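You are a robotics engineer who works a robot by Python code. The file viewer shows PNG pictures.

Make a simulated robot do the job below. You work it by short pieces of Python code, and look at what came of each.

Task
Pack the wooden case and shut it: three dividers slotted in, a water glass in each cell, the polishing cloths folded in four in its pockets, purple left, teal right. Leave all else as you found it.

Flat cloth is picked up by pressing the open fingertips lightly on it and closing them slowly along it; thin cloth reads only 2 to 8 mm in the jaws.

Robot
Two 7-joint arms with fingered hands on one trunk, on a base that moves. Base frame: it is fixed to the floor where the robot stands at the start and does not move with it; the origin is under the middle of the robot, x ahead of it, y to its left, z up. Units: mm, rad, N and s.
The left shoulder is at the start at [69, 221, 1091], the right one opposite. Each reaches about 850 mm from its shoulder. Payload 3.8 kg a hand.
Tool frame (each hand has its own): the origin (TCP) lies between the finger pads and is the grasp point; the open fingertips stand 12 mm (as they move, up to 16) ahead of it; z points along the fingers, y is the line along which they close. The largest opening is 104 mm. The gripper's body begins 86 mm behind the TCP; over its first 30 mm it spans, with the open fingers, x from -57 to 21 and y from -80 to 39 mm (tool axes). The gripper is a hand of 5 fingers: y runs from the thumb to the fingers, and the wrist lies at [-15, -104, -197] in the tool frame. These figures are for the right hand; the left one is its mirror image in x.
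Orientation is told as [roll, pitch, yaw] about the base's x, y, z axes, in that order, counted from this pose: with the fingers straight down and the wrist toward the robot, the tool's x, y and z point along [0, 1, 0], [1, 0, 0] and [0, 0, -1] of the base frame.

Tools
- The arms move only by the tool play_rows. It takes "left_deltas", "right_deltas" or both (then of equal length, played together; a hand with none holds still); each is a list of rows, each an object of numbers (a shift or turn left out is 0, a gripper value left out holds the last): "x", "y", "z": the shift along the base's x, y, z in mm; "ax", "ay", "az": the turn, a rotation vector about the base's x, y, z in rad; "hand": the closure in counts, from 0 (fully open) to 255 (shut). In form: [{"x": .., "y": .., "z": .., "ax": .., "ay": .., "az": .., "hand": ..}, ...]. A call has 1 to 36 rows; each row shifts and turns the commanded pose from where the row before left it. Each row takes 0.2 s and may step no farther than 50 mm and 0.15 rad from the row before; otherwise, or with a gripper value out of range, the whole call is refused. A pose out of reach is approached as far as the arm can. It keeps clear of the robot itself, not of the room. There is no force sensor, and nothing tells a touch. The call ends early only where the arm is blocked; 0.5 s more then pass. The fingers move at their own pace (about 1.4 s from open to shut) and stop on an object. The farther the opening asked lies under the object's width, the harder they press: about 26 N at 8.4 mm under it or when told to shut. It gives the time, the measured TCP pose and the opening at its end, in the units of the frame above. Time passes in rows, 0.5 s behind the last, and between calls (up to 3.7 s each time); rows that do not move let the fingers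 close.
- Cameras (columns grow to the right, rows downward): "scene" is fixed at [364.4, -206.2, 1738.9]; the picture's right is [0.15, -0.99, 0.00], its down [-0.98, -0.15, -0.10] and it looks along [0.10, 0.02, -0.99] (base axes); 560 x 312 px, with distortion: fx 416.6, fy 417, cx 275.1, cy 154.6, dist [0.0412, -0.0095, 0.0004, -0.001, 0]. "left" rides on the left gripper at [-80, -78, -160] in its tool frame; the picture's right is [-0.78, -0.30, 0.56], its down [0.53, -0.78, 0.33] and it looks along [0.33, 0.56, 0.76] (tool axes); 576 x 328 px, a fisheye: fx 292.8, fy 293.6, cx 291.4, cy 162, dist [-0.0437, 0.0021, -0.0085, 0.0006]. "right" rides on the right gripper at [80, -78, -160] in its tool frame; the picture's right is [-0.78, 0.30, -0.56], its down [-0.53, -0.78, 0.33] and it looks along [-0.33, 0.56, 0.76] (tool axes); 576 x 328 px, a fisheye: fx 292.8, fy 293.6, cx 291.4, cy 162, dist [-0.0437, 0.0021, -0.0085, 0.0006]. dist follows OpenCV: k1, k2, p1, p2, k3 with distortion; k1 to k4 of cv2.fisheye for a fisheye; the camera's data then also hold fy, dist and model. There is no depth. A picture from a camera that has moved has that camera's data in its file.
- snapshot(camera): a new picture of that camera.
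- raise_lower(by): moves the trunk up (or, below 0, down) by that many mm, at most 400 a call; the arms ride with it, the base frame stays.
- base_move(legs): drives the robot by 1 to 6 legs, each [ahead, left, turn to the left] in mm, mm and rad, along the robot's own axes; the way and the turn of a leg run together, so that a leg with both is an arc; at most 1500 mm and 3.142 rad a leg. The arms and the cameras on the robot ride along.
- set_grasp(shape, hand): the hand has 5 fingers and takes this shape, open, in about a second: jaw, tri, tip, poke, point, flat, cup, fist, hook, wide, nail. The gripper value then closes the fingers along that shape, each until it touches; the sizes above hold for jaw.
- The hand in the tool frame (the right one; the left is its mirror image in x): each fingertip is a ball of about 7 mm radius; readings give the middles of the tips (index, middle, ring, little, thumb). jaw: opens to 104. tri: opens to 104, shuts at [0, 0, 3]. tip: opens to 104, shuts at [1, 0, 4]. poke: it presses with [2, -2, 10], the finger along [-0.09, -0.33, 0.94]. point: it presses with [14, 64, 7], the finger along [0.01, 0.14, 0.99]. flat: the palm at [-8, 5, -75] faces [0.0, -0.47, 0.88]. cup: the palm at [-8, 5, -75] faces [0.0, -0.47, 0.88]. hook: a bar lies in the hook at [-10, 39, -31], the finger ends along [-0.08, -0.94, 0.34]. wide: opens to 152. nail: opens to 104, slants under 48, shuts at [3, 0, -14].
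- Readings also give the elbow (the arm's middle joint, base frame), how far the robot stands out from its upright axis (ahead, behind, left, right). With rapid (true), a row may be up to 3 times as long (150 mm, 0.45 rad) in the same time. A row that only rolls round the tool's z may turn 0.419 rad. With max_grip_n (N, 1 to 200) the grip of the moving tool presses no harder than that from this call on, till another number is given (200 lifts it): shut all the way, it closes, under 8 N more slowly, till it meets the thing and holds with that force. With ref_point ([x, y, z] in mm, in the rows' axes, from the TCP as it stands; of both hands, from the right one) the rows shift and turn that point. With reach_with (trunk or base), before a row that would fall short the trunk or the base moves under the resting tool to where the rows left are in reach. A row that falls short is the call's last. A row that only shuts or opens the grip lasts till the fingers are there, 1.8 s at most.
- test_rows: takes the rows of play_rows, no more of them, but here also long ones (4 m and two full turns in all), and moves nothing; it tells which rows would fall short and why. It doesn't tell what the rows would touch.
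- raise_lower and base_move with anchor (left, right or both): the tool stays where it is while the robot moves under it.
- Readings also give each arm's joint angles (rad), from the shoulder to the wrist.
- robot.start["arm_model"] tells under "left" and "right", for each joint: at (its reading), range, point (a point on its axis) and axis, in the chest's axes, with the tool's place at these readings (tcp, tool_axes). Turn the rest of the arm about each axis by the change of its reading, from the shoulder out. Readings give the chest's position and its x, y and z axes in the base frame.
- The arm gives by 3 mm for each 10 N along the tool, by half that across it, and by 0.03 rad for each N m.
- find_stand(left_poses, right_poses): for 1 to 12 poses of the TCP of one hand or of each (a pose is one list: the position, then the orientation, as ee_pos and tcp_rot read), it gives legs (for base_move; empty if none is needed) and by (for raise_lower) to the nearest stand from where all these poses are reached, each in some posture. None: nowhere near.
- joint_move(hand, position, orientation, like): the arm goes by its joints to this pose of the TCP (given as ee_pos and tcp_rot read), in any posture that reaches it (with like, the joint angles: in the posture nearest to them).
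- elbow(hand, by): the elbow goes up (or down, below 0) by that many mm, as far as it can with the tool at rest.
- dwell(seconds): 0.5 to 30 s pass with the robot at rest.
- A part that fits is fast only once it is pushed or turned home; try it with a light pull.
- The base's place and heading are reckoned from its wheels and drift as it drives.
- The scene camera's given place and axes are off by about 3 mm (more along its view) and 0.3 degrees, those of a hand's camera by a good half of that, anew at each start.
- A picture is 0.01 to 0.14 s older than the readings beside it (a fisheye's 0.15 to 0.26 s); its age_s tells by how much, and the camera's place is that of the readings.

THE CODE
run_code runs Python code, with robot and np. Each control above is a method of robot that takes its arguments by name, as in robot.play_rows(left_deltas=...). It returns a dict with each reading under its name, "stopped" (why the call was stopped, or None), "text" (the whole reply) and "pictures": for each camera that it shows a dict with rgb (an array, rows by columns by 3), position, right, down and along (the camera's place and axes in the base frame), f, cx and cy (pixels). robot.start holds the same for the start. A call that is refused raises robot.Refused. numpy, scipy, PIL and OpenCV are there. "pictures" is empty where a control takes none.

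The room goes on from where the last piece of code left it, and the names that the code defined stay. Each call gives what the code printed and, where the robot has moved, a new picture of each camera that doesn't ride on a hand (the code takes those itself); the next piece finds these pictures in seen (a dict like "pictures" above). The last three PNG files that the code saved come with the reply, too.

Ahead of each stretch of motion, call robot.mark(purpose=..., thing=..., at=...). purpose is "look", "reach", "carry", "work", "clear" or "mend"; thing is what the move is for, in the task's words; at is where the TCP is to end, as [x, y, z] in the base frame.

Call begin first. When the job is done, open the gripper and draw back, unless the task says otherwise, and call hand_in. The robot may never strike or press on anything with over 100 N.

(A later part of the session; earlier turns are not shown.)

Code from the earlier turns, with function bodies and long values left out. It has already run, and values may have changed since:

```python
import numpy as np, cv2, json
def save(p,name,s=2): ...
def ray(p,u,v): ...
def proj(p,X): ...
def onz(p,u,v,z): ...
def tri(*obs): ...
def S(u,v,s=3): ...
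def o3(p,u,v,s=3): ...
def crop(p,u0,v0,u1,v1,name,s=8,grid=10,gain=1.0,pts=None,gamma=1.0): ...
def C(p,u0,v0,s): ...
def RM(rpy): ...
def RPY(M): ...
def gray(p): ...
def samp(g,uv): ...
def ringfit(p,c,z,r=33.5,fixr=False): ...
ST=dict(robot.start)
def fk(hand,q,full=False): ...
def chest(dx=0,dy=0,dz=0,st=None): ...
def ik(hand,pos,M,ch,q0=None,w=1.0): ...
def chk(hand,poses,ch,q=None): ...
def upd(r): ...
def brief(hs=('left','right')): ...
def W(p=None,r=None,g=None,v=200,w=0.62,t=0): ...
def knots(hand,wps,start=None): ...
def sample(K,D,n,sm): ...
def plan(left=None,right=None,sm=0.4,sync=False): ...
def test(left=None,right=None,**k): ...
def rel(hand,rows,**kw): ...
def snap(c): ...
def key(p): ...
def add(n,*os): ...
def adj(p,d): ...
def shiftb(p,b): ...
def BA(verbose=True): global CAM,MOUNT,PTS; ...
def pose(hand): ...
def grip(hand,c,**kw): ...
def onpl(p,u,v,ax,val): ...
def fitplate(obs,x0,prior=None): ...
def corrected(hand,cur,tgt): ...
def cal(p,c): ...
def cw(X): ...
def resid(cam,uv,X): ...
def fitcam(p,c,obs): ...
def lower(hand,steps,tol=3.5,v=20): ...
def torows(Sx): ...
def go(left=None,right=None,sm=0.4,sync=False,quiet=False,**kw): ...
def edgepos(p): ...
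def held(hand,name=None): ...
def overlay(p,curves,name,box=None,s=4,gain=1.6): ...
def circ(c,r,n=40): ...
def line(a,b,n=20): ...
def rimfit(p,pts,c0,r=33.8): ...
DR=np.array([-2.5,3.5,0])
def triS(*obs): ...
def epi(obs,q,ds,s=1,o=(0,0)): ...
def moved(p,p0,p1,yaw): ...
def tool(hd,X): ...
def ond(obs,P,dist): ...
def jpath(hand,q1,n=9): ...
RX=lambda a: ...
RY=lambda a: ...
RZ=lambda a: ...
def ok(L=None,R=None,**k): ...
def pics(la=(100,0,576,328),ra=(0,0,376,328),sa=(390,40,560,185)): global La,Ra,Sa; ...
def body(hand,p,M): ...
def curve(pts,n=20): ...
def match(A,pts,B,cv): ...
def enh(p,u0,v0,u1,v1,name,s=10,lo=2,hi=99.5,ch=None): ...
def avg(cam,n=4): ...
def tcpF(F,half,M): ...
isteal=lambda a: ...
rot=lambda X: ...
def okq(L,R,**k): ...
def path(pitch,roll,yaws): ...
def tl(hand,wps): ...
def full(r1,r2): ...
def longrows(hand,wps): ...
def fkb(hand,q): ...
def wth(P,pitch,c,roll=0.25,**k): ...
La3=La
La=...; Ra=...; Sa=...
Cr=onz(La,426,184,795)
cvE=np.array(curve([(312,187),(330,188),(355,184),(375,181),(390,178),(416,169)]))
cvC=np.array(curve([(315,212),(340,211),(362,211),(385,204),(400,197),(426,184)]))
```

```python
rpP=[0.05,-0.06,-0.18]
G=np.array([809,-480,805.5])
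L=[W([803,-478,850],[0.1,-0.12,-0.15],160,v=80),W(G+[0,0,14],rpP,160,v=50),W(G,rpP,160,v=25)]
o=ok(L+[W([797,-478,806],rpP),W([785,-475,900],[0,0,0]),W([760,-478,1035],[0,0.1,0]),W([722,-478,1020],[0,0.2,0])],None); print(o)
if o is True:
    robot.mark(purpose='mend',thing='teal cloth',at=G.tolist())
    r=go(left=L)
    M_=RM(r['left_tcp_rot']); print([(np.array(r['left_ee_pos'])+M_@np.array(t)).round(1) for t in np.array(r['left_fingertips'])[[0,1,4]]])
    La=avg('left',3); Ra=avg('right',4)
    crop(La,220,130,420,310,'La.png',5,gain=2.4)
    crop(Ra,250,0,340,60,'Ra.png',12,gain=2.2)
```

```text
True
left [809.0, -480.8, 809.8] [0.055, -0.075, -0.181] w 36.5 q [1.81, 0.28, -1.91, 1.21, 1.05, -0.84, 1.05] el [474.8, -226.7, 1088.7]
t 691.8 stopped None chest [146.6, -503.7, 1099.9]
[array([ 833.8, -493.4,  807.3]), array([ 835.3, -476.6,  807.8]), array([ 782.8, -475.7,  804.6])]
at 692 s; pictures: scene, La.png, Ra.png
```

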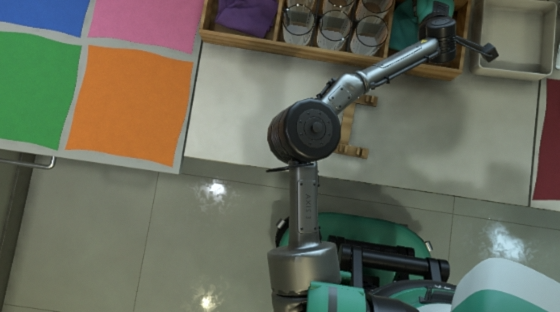

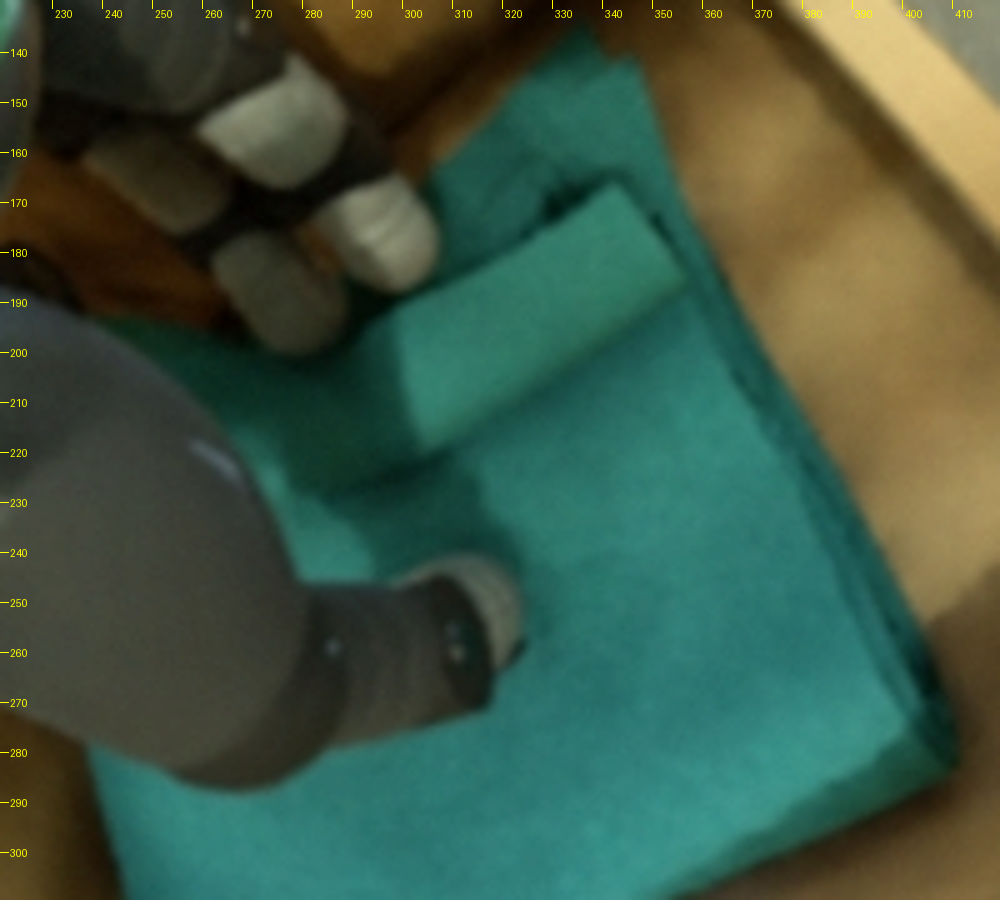

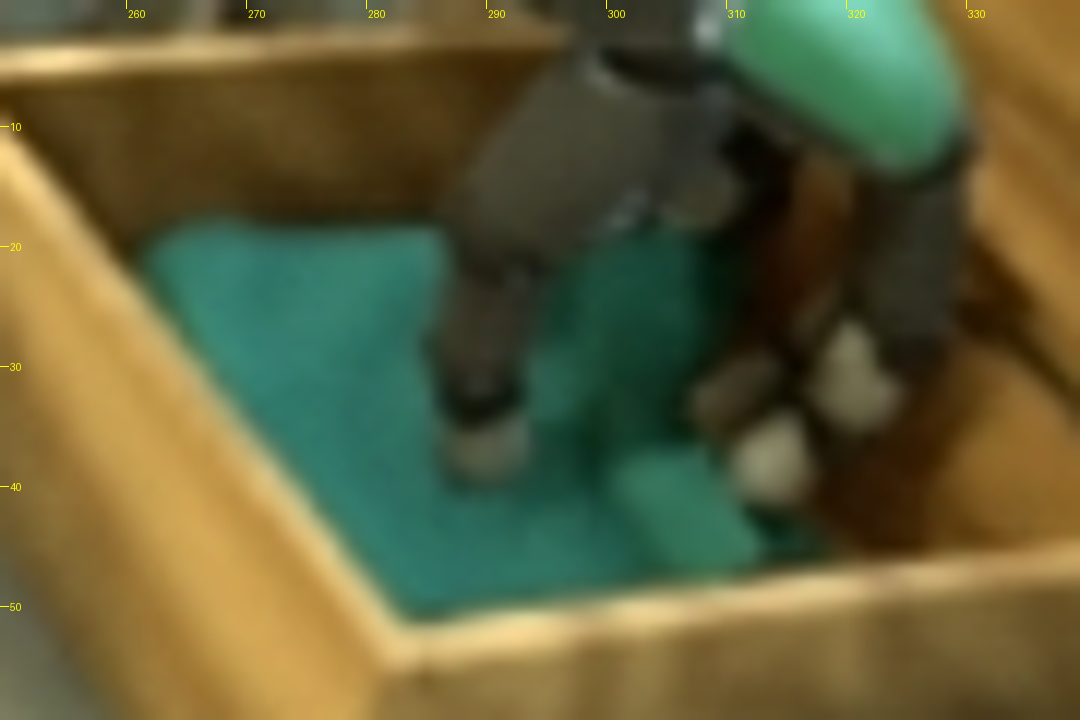

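```python
print('LL',tri((La,342,166),(Ra,312.5,46)))
print('shadow edge',tri((La,298,191),(Ra,308,37)),'shadow crease',tri((La,304,220),(Ra,300,38.5)))
Cr=onz(La,357,186,795); print('crease R',Cr.round())
for z in (795,800,805,810,815,820,825,830):
    P_=onz(La,342,166,z); print(z,P_.round(),round(np.linalg.norm(P_-Cr)),'Ra',proj(Ra,P_).round(1))
print('LR',onz(La,336,134,789).round(),'UR',onz(La,347,142,791).round(),'foldR',onz(La,411,281,793).round())
crop(La,290,125,380,215,'La.png',11,gain=2.6)
crop(Sa if False else avg('scene',3),370,0,490,90,'Sa.png',9,gain=1.5)
```

```text
LL (array([ 804.2, -524.2,  818. ]), [1.3, 1.3])
shadow edge (array([ 816.7, -490.6,  814. ]), [1.0, 1.0]) shadow crease (array([ 806.1, -479.1,  801.3]), [0.1, 0.1])
crease R [ 802. -521.  795.]
795 [ 822. -520.  795.] 20 Ra [[314.8  51.7]]
800 [ 819. -521.  800.] 17 Ra [[314.6  50.5]]
805 [ 815. -522.  805.] 16 Ra [[314.4  49.3]]
810 [ 811. -523.  810.] 18 Ra [[314.2  48. ]]
815 [ 808. -524.  815.] 21 Ra [[313.9  46.7]]
820 [ 804. -525.  820.] 25 Ra [[313.7  45.4]]
825 [ 801. -526.  825.] 31 Ra [[313.4  44.1]]
830 [ 797. -527.  830.] 36 Ra [[313.2  42.8]]
LR [ 852. -531.  789.] UR [ 837. -533.  791.] foldR [ 732. -514.  793.]
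at 692 s; pictures: La.png, Sa.png
```

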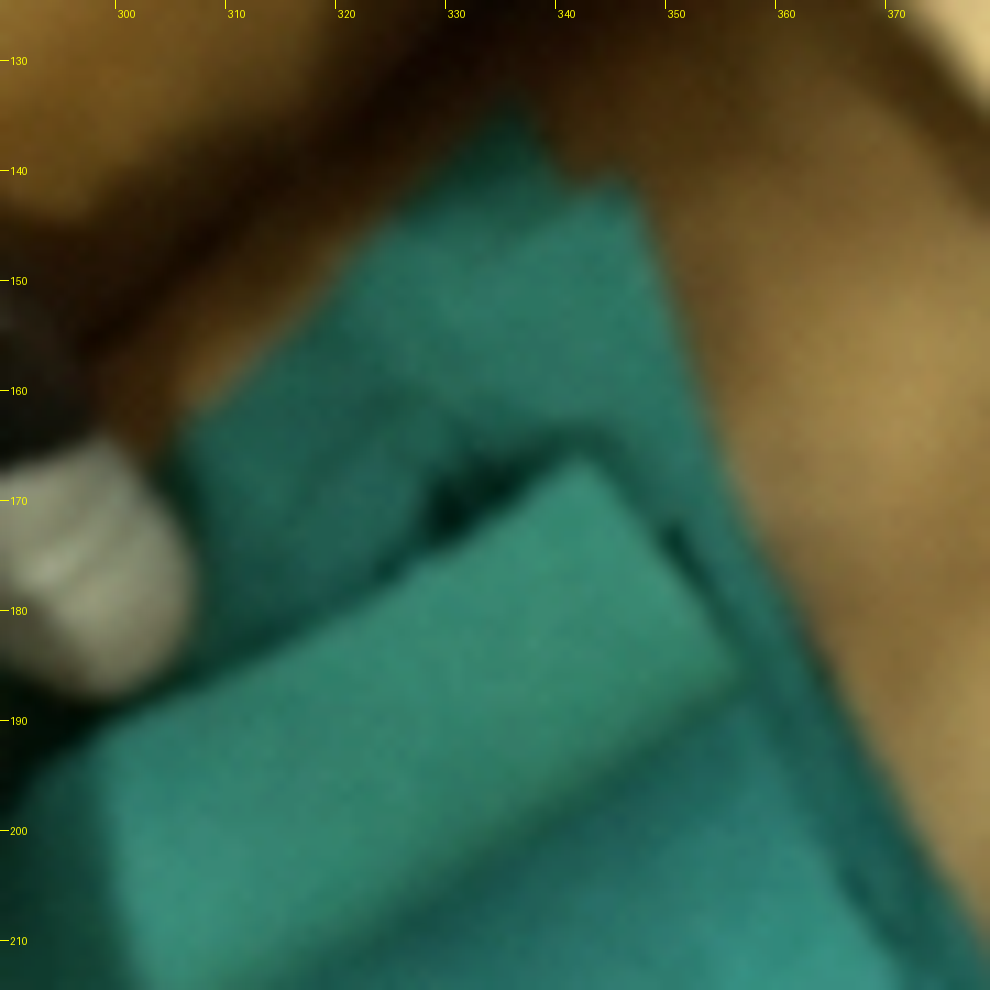

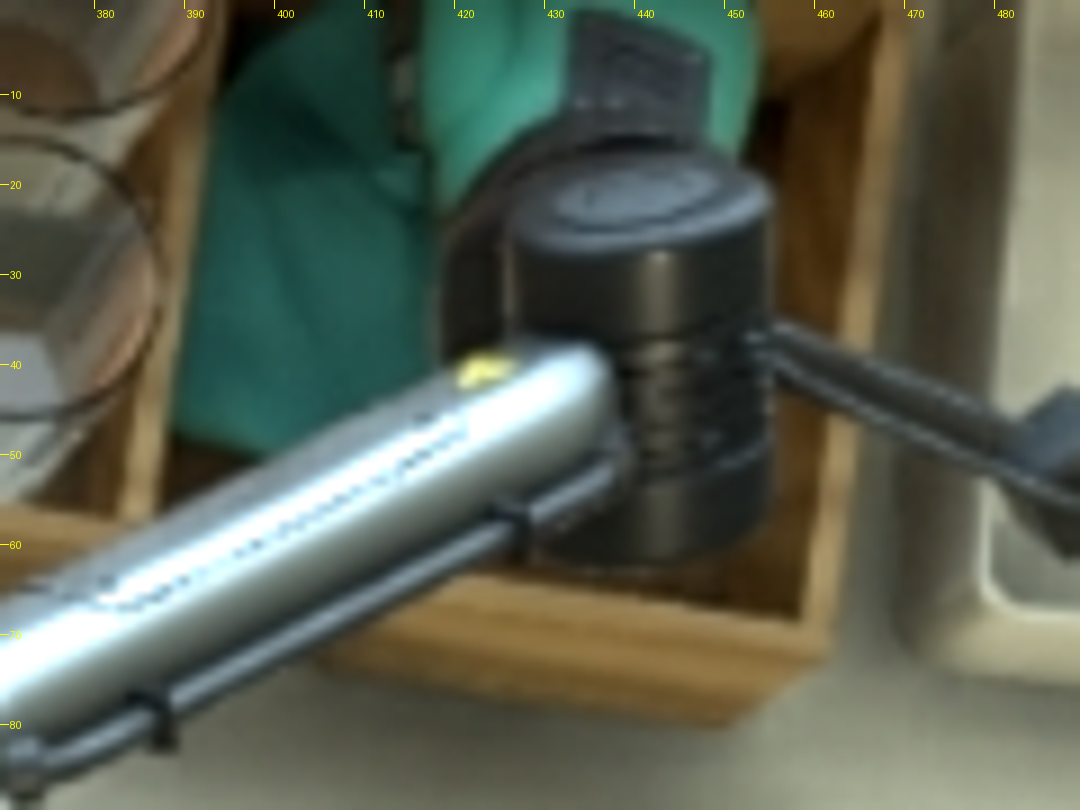

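```python
r=robot.dwell(seconds=0.5); ST.update(r)
M_=RM(r['left_tcp_rot']); print(r['left_ee_pos'],r['left_tcp_rot'],r['left_width'],r['left_fingertips'],r['chest position'])
print([(np.array(r['left_ee_pos'])+M_@np.array(t)).round(1) for t in np.array(r['left_fingertips'])[[0,1,4]]])
Sa=avg('scene',3)
print((onz(Sa,458.5,69.3,838.5)+DR).round(1))
crop(Sa,440,40,490,90,'Sa.png',14,gain=1.5)
```

```text
[809.0, -480.5, 809.4] [0.055, -0.076, -0.181] 36.8 [[-8.2, 26.4, 4.0], [8.8, 25.5, 3.7], [25.5, -7.1, -56.2], [35.8, -8.0, -61.9], [0.1, -27.0, 3.2]] [146.8, -503.6, 1099.8]
[array([ 833.8, -493.1,  807. ]), array([ 835.9, -476.3,  808.1]), array([ 782.8, -475.4,  804.2])]
[ 702.9 -552.3  838.5]
at 692 s; pictures: scene, Sa.png
```

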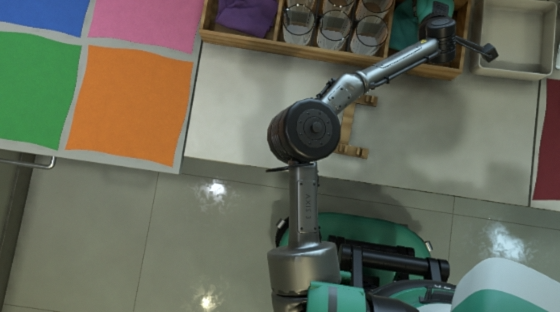

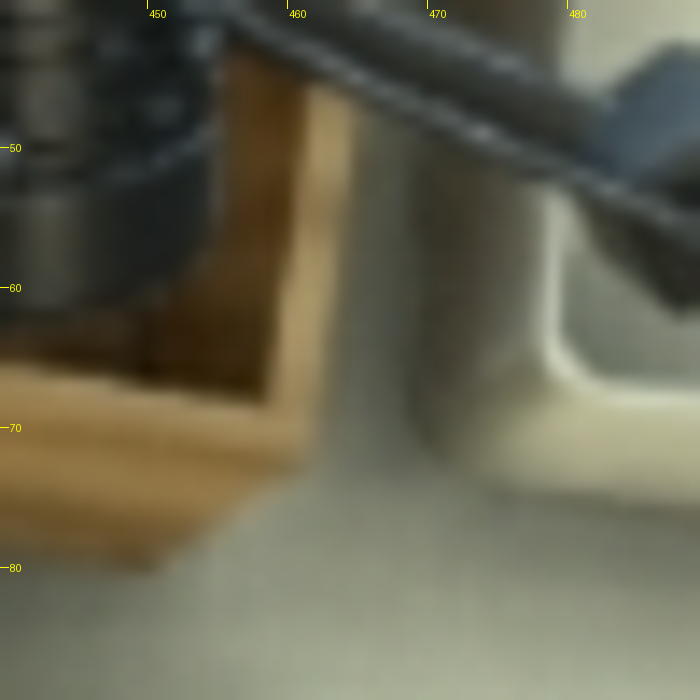

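```python
G2=np.array([804,-480,807.])
r=go(left=[W([805,-480,807],rpP,190,t=0.4),W(G2,rpP,255,t=1.0),W(G2,rpP,255,t=0.8)],sm=0,max_grip_n=15)
print(r['left_fingertips'])
r=go(left=[W([804,-480,824],rpP,255,v=25)],sm=0)
print(r['left_fingertips'])
La=avg('left',3); Ra=avg('right',4); Sa=avg('scene',3)
crop(La,220,130,440,320,'La.png',5,gain=2.4)
crop(Ra,250,0,340,60,'Ra.png',12,gain=2.2)
crop(Sa,370,0,490,90,'Sa.png',9,gain=1.5)
```

```text
left [804.4, -477.7, 806.5] [0.051, -0.055, -0.178] w 8.7 q [1.81, 0.29, -1.91, 1.23, 1.06, -0.85, 1.04] el [473.1, -224.3, 1093.0]
t 695.3 stopped None chest [147.0, -504.2, 1098.3]
[[-7.7, 10.8, 2.8], [9.3, 8.4, 1.5], [25.0, -4.1, -66.2], [37.1, -4.6, -71.1], [-0.6, -2.3, 0.2]]
left [804.9, -479.3, 823.2] [0.051, -0.055, -0.178] w 8.9 q [1.83, 0.3, -1.89, 1.24, 1.08, -0.88, 1.02] el [475.0, -220.5, 1095.9]
t 696.6 stopped None chest [147.1, -504.2, 1098.3]
[[-7.7, 10.8, 2.8], [9.3, 8.4, 1.5], [25.0, -4.1, -66.2], [37.1, -4.6, -71.1], [-0.6, -2.3, 0.2]]
at 697 s; pictures: scene, La.png, Ra.png, Sa.png
```

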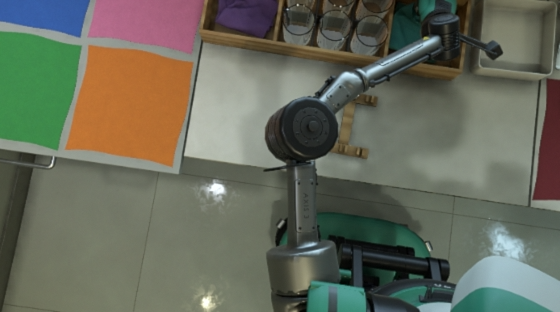

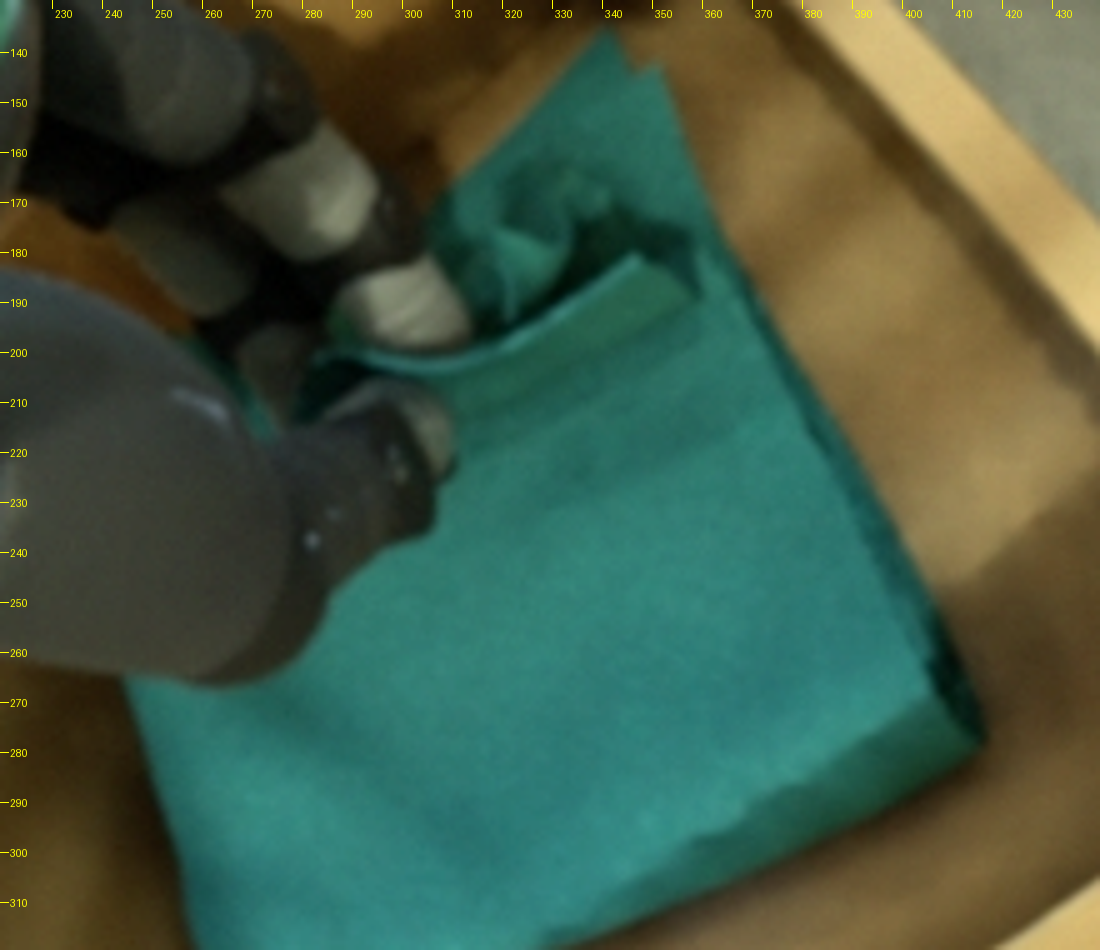

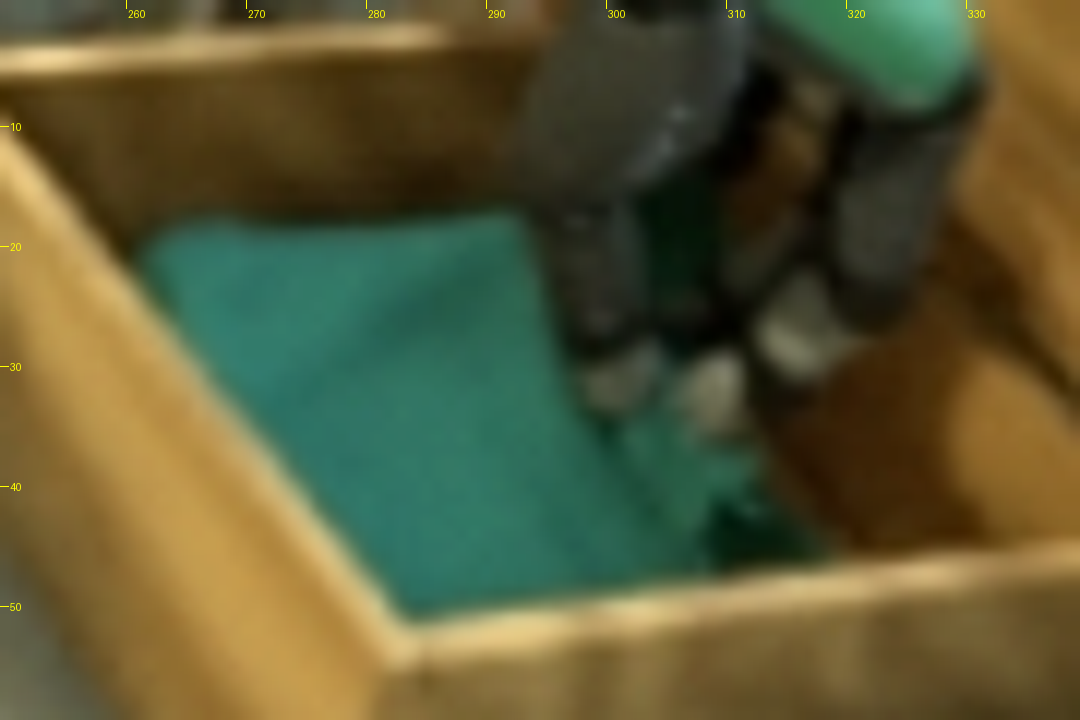

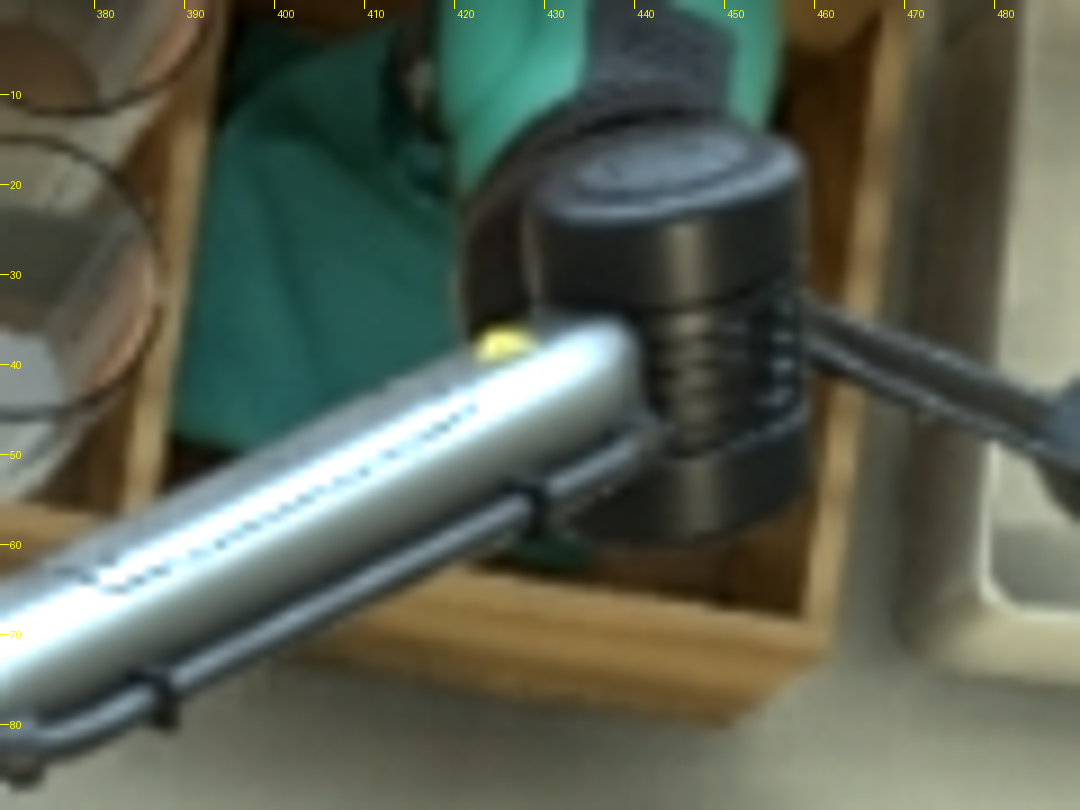

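```python
rpQ=[0.05,-0.36,0.03]
L=[W([816,-473,824],[0.05,-0.3,-0.02],255,v=30,w=0.4),W([822,-470,809],rpQ,255,v=25)]
L2=[W([817,-470,810],rpQ,205,t=0.8),W([816,-470,850],rpQ,205,v=50),W([785,-462,885],[0.15,-0.2,0],205,v=100)]
o=ok(L+L2,None); print(o)
if o is True:
    r=go(left=L,sm=0.2)
    robot.mark(purpose='clear',thing='teal cloth',at=[785,-462,885])
    r=go(left=L2,sm=0.15)
    La=avg('left',4); Ra=avg('right',5); Sa=avg('scene',3)
    crop(La,250,130,470,328,'La.png',5,gain=2.4)
    crop(Ra,250,0,340,60,'Ra.png',12,gain=2.2)
    crop(Sa,370,0,490,90,'Sa.png',9,gain=1.5)
```

```text
True
left [821.6, -468.8, 807.7] [0.052, -0.358, 0.026] w 7.9 q [1.78, 0.29, -1.97, 1.35, 0.53, -0.99, 1.64] el [473.9, -223.3, 1082.5]
t 698.5 stopped None chest [147.0, -504.2, 1098.6]
left [785.3, -461.8, 885.3] [0.147, -0.2, 0.002] w 19.3 q [1.97, 0.35, -1.92, 1.48, 0.88, -1.15, 1.36] el [468.8, -208.5, 1136.2]
t 701.5 stopped None chest [147.3, -504.1, 1098.0]
at 702 s; pictures: scene, La.png, Ra.png, Sa.png
```

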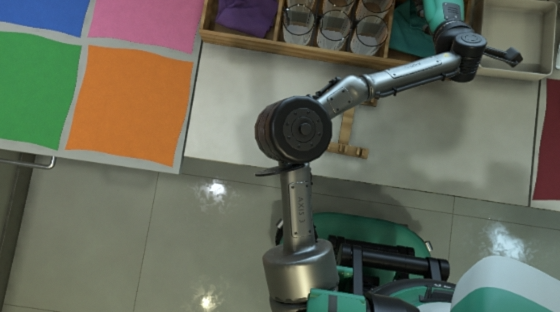

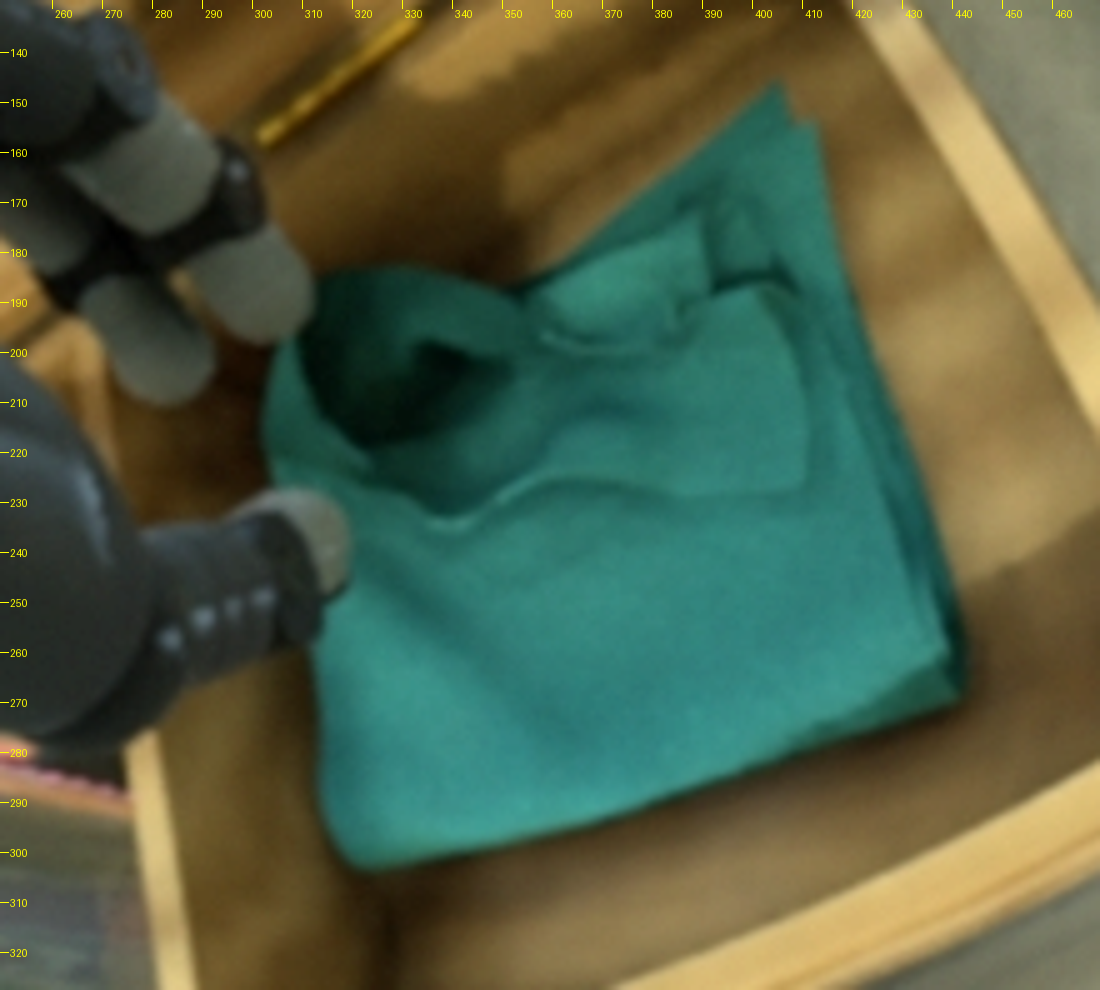

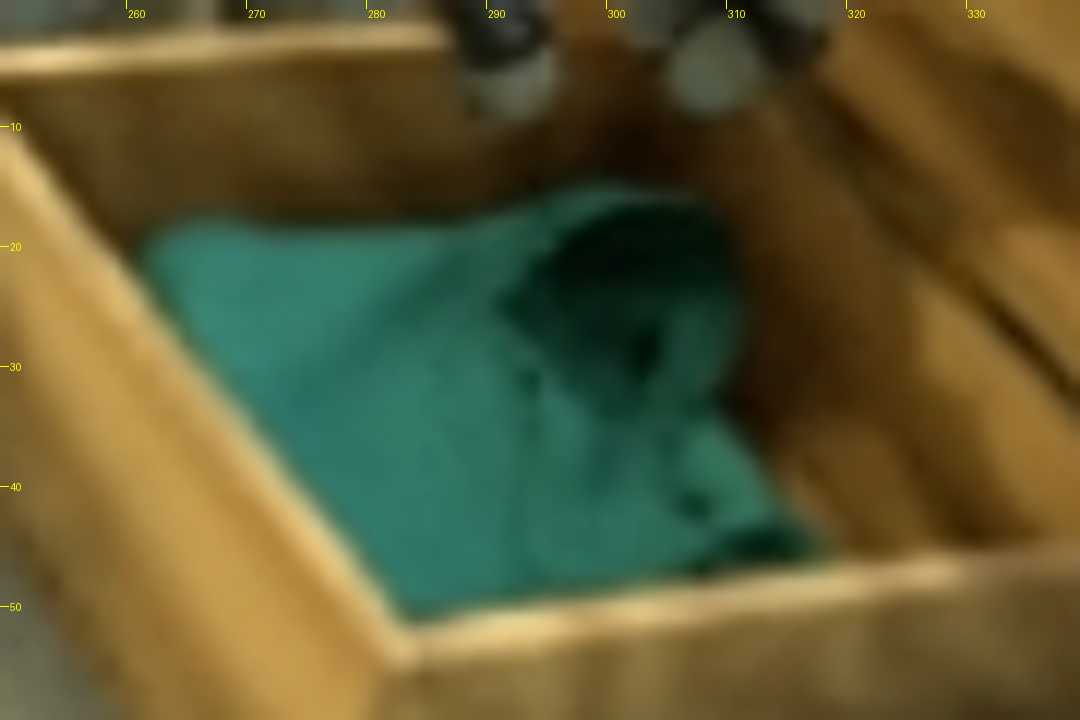

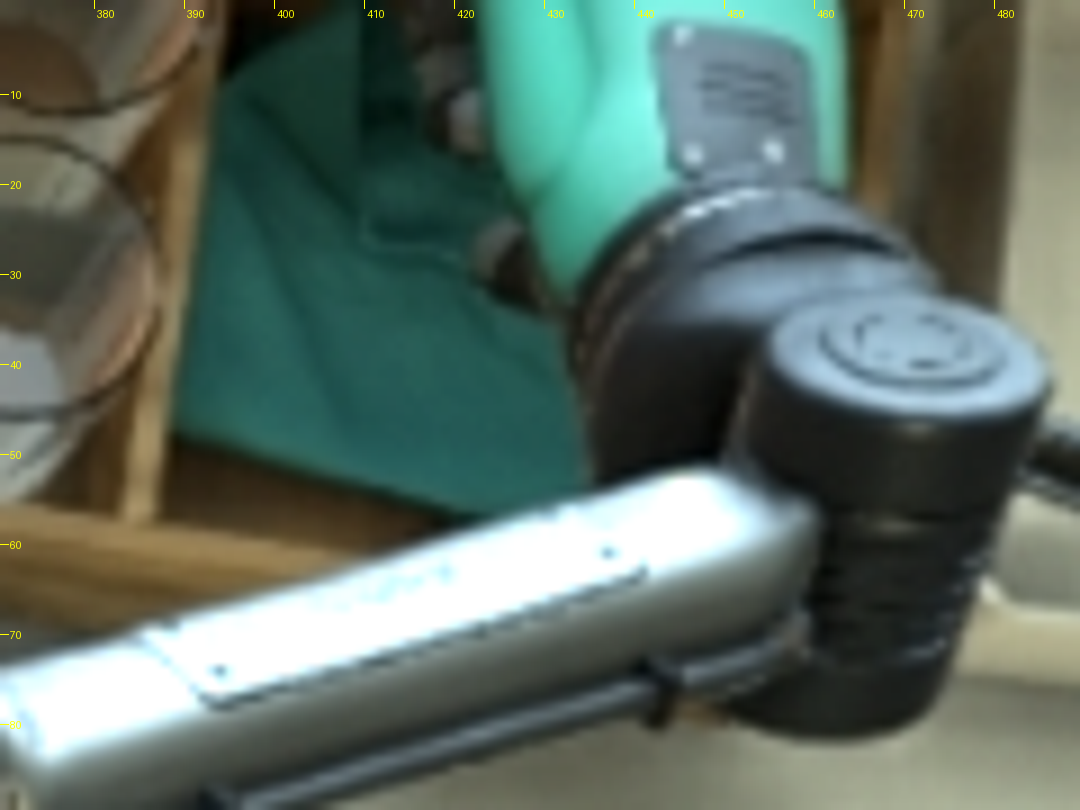

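```python
for n,uv,z in [('arch',(362,225),800),('e2',(350,229),802),('e3',(338,234),805),('e5',(388,229),796),('LL',(411,227),797),('hinge R',(403,187),797),('outer edge',(370,199),803),('outer back',(375,178),802),('outer R',(390,170),802),('LR',(405,146),789),('UR',(413,154),791),('foldR',(443,267),793),('foldL',(322,303),796),('tube back',(330,183),815)]:
    print(n,onz(La,*uv,z).round())
print('hinge',onz(La,302,157,841).round(),onz(La,330,136,841).round())
print('LL',tri((La,411,227),(Ra,293.5,48)),'arch',tri((La,338,234),(Ra,291.5,25)),tri((La,362,225),(Ra,294,32)))
```

```text
arch [ 801. -463.  800.]
e2 [ 803. -451.  802.]
e3 [ 803. -440.  805.]
e5 [ 786. -483.  796.]
LL [ 775. -503.  797.]
hinge R [ 812. -511.  797.]
outer edge [ 817. -480.  803.]
outer back [ 834. -492.  802.]
outer R [ 831. -508.  802.]
LR [ 853. -529.  789.]
UR [ 838. -533.  791.]
foldR [ 733. -514.  793.]
foldL [ 751. -398.  796.]
tube back [ 851. -453.  815.]
hinge [ 876. -447.  841.] [ 874. -483.  841.]
LL (array([ 776.9, -503.4,  795.6]), [1.2, 1.2]) arch (array([ 799.4, -446.5,  814.3]), [2.2, 2.2]) (array([ 795.4, -468.5,  810.6]), [0.7, 0.7])
at 702 s; pictures: none, as the robot has not moved
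```

```python
L=[wth([778,-462,816],-0.3,170,v=90),wth([789,-463,802],-0.38,185,v=35),wth([806,-465,802],-0.47,205,0.2,v=25),wth([812,-475,811],-0.52,212,0.15,v=30),wth([820,-486,817],-0.55,218,0.1,v=35),wth([829,-492,814],-0.55,230,0.05,v=30),wth([831,-494,797],-0.52,235,0.0,v=25)]
o=ok(L,None); print(o)
if o is True:
    robot.mark(purpose='mend',thing='teal cloth',at=[838,-494,806])
    r=go(left=L,sm=0.15)
    M_=RM(r['left_tcp_rot']); print([(np.array(r['left_ee_pos'])+M_@np.array(t)).round(1) for t in np.array(r['left_fingertips'])[[0,1,4]]])
    La=avg('left',3); Sa=avg('scene',3)
    crop(La,200,140,420,328,'La.png',5,gain=2.4)
    crop(Sa,370,0,490,90,'Sa.png',9,gain=1.5)
```

```text
True
left [837.4, -495.1, 804.9] [0.0, -0.521, 0.001] w 5.6 q [1.74, 0.23, -2.04, 1.3, 0.29, -0.94, 1.87] el [478.1, -240.2, 1069.3]
t 705.8 stopped None chest [146.6, -504.2, 1098.5]
[array([ 847.5, -503.9,  805.7]), array([ 846.2, -485.8,  806.2]), array([ 833.2, -497. ,  801.6])]
at 706 s; pictures: scene, La.png, Sa.png
```

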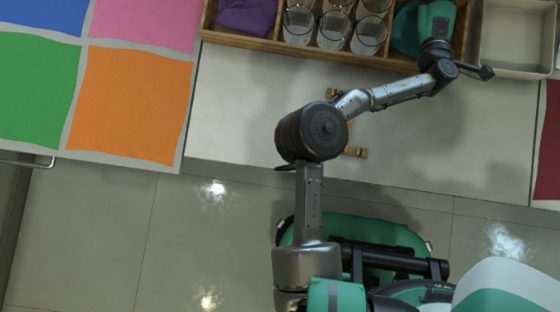

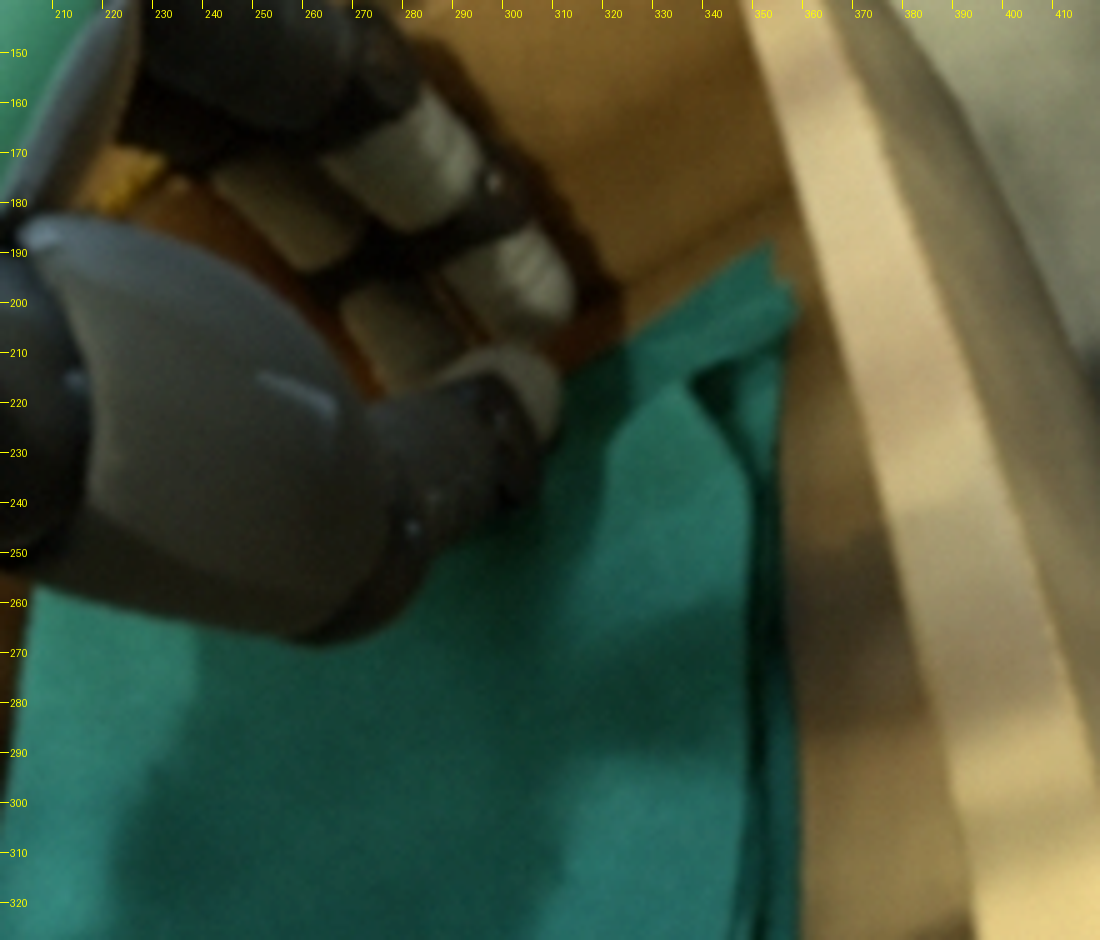

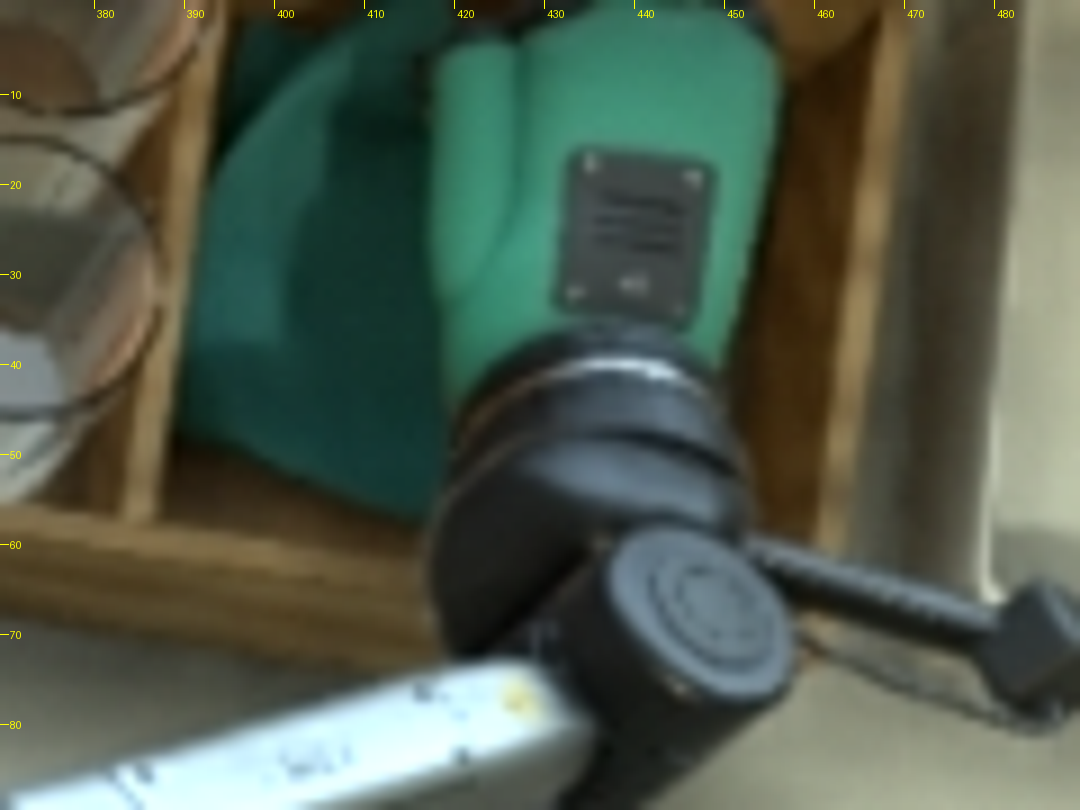

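```python
robot.mark(purpose='work',thing='teal cloth',at=[838,-494,806])
r=robot.dwell(seconds=20); ST.update(r)
La4=avg('left',3)
robot.mark(purpose='clear',thing='teal cloth',at=[836,-494,850])
r=go(left=[wth([831,-494,815],-0.52,235,0.0,v=25),wth([830,-494,842],-0.52,235,0.0,v=50)],sm=0.2)
La=avg('left',3); Sa=avg('scene',3)
crop(La4,200,140,420,328,'La4.png',4,gain=2.4)
crop(La,220,140,440,328,'La.png',5,gain=2.4)
crop(Sa,370,0,490,90,'Sa.png',9,gain=1.5)
```

```text
left [837.0, -491.9, 847.3] [0.0, -0.518, 0.002] w 10.4 q [1.84, 0.27, -2.02, 1.38, 0.37, -0.97, 1.8] el [476.5, -228.2, 1095.6]
t 727.8 stopped None chest [148.8, -502.8, 1098.5]
at 728 s; pictures: scene, La4.png, La.png, Sa.png
```

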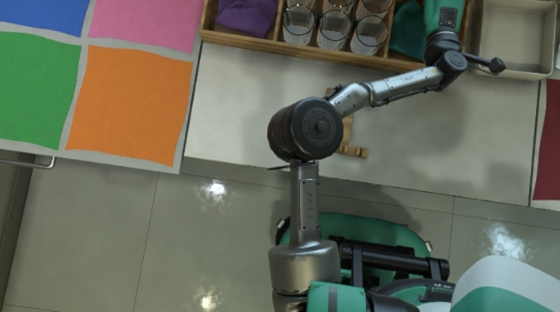

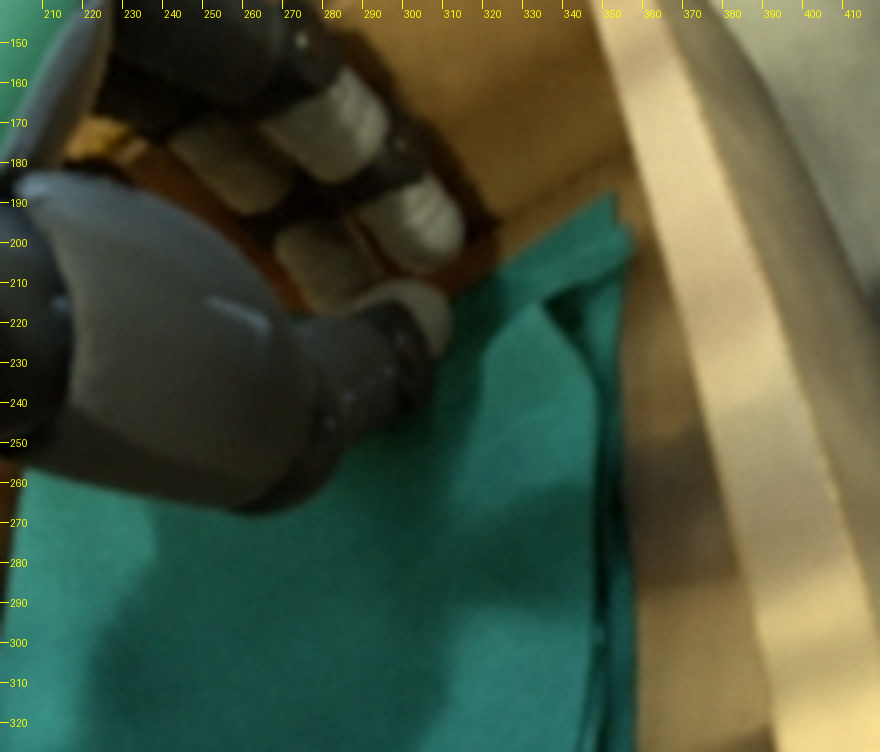

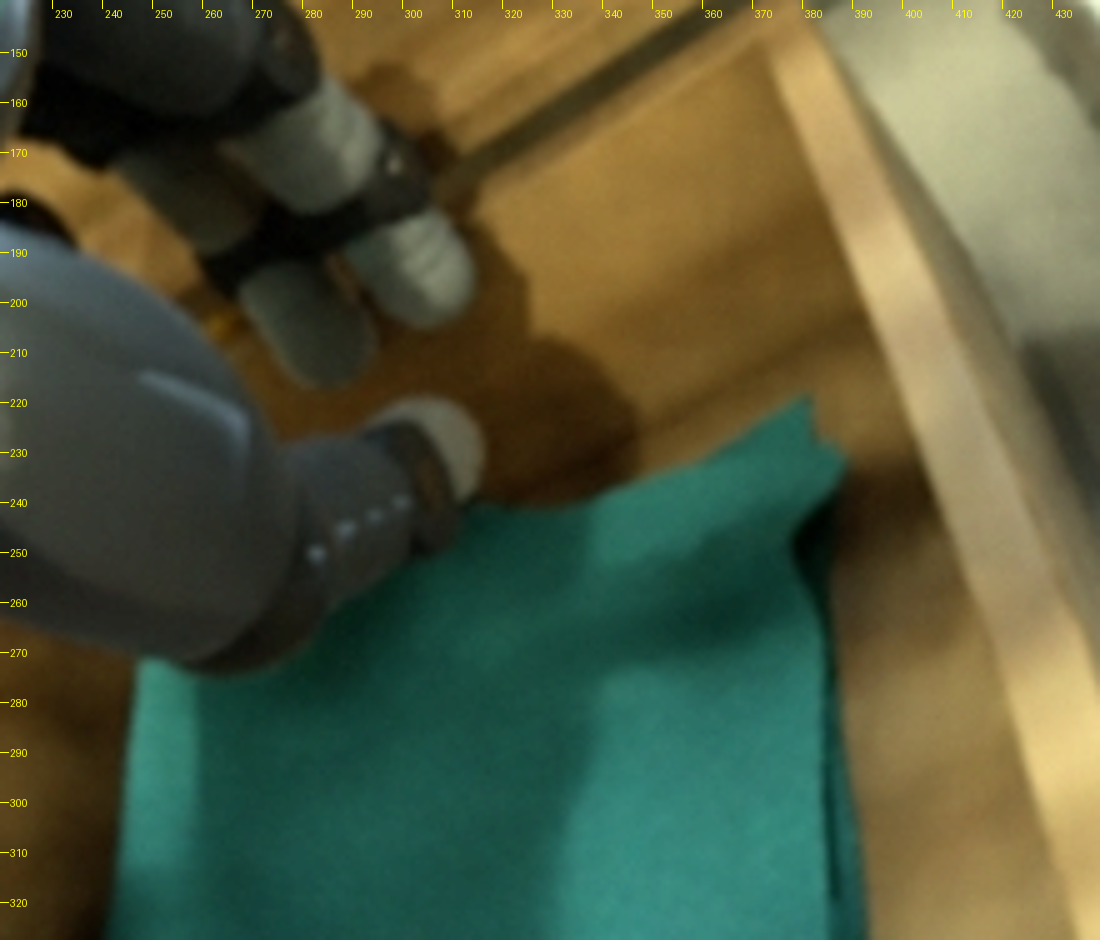

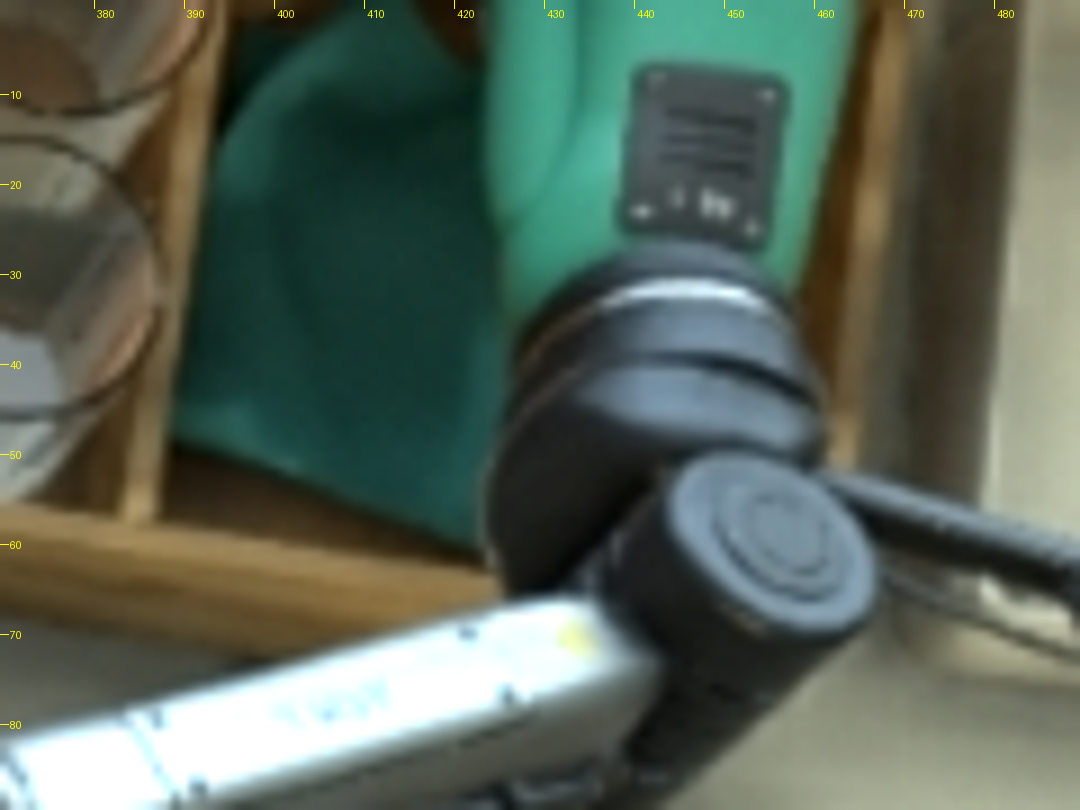

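```python
print(pose('left'),pose('right'))
S=avg('scene',6); Lp=avg('left',4); Rp=avg('right',4)
crop(S,0,0,560,312,'s.png',3)
crop(Lp,0,0,576,328,'l.png',2)
crop(Rp,0,0,576,328,'r.png',2)
```

```text
(array([ 836.89, -493.16,  848.54]), array([[-0.  ,  0.87,  0.5 ],
       [ 1.  ,  0.  ,  0.  ],
       [-0.  ,  0.5 , -0.87]])) (array([ 490.48, -829.52,  980.92]), array([[-0.61,  0.77, -0.19],
       [ 0.73,  0.64,  0.23],
       [ 0.3 ,  0.  , -0.96]]))
at 728 s; pictures: s.png, l.png, r.png
```

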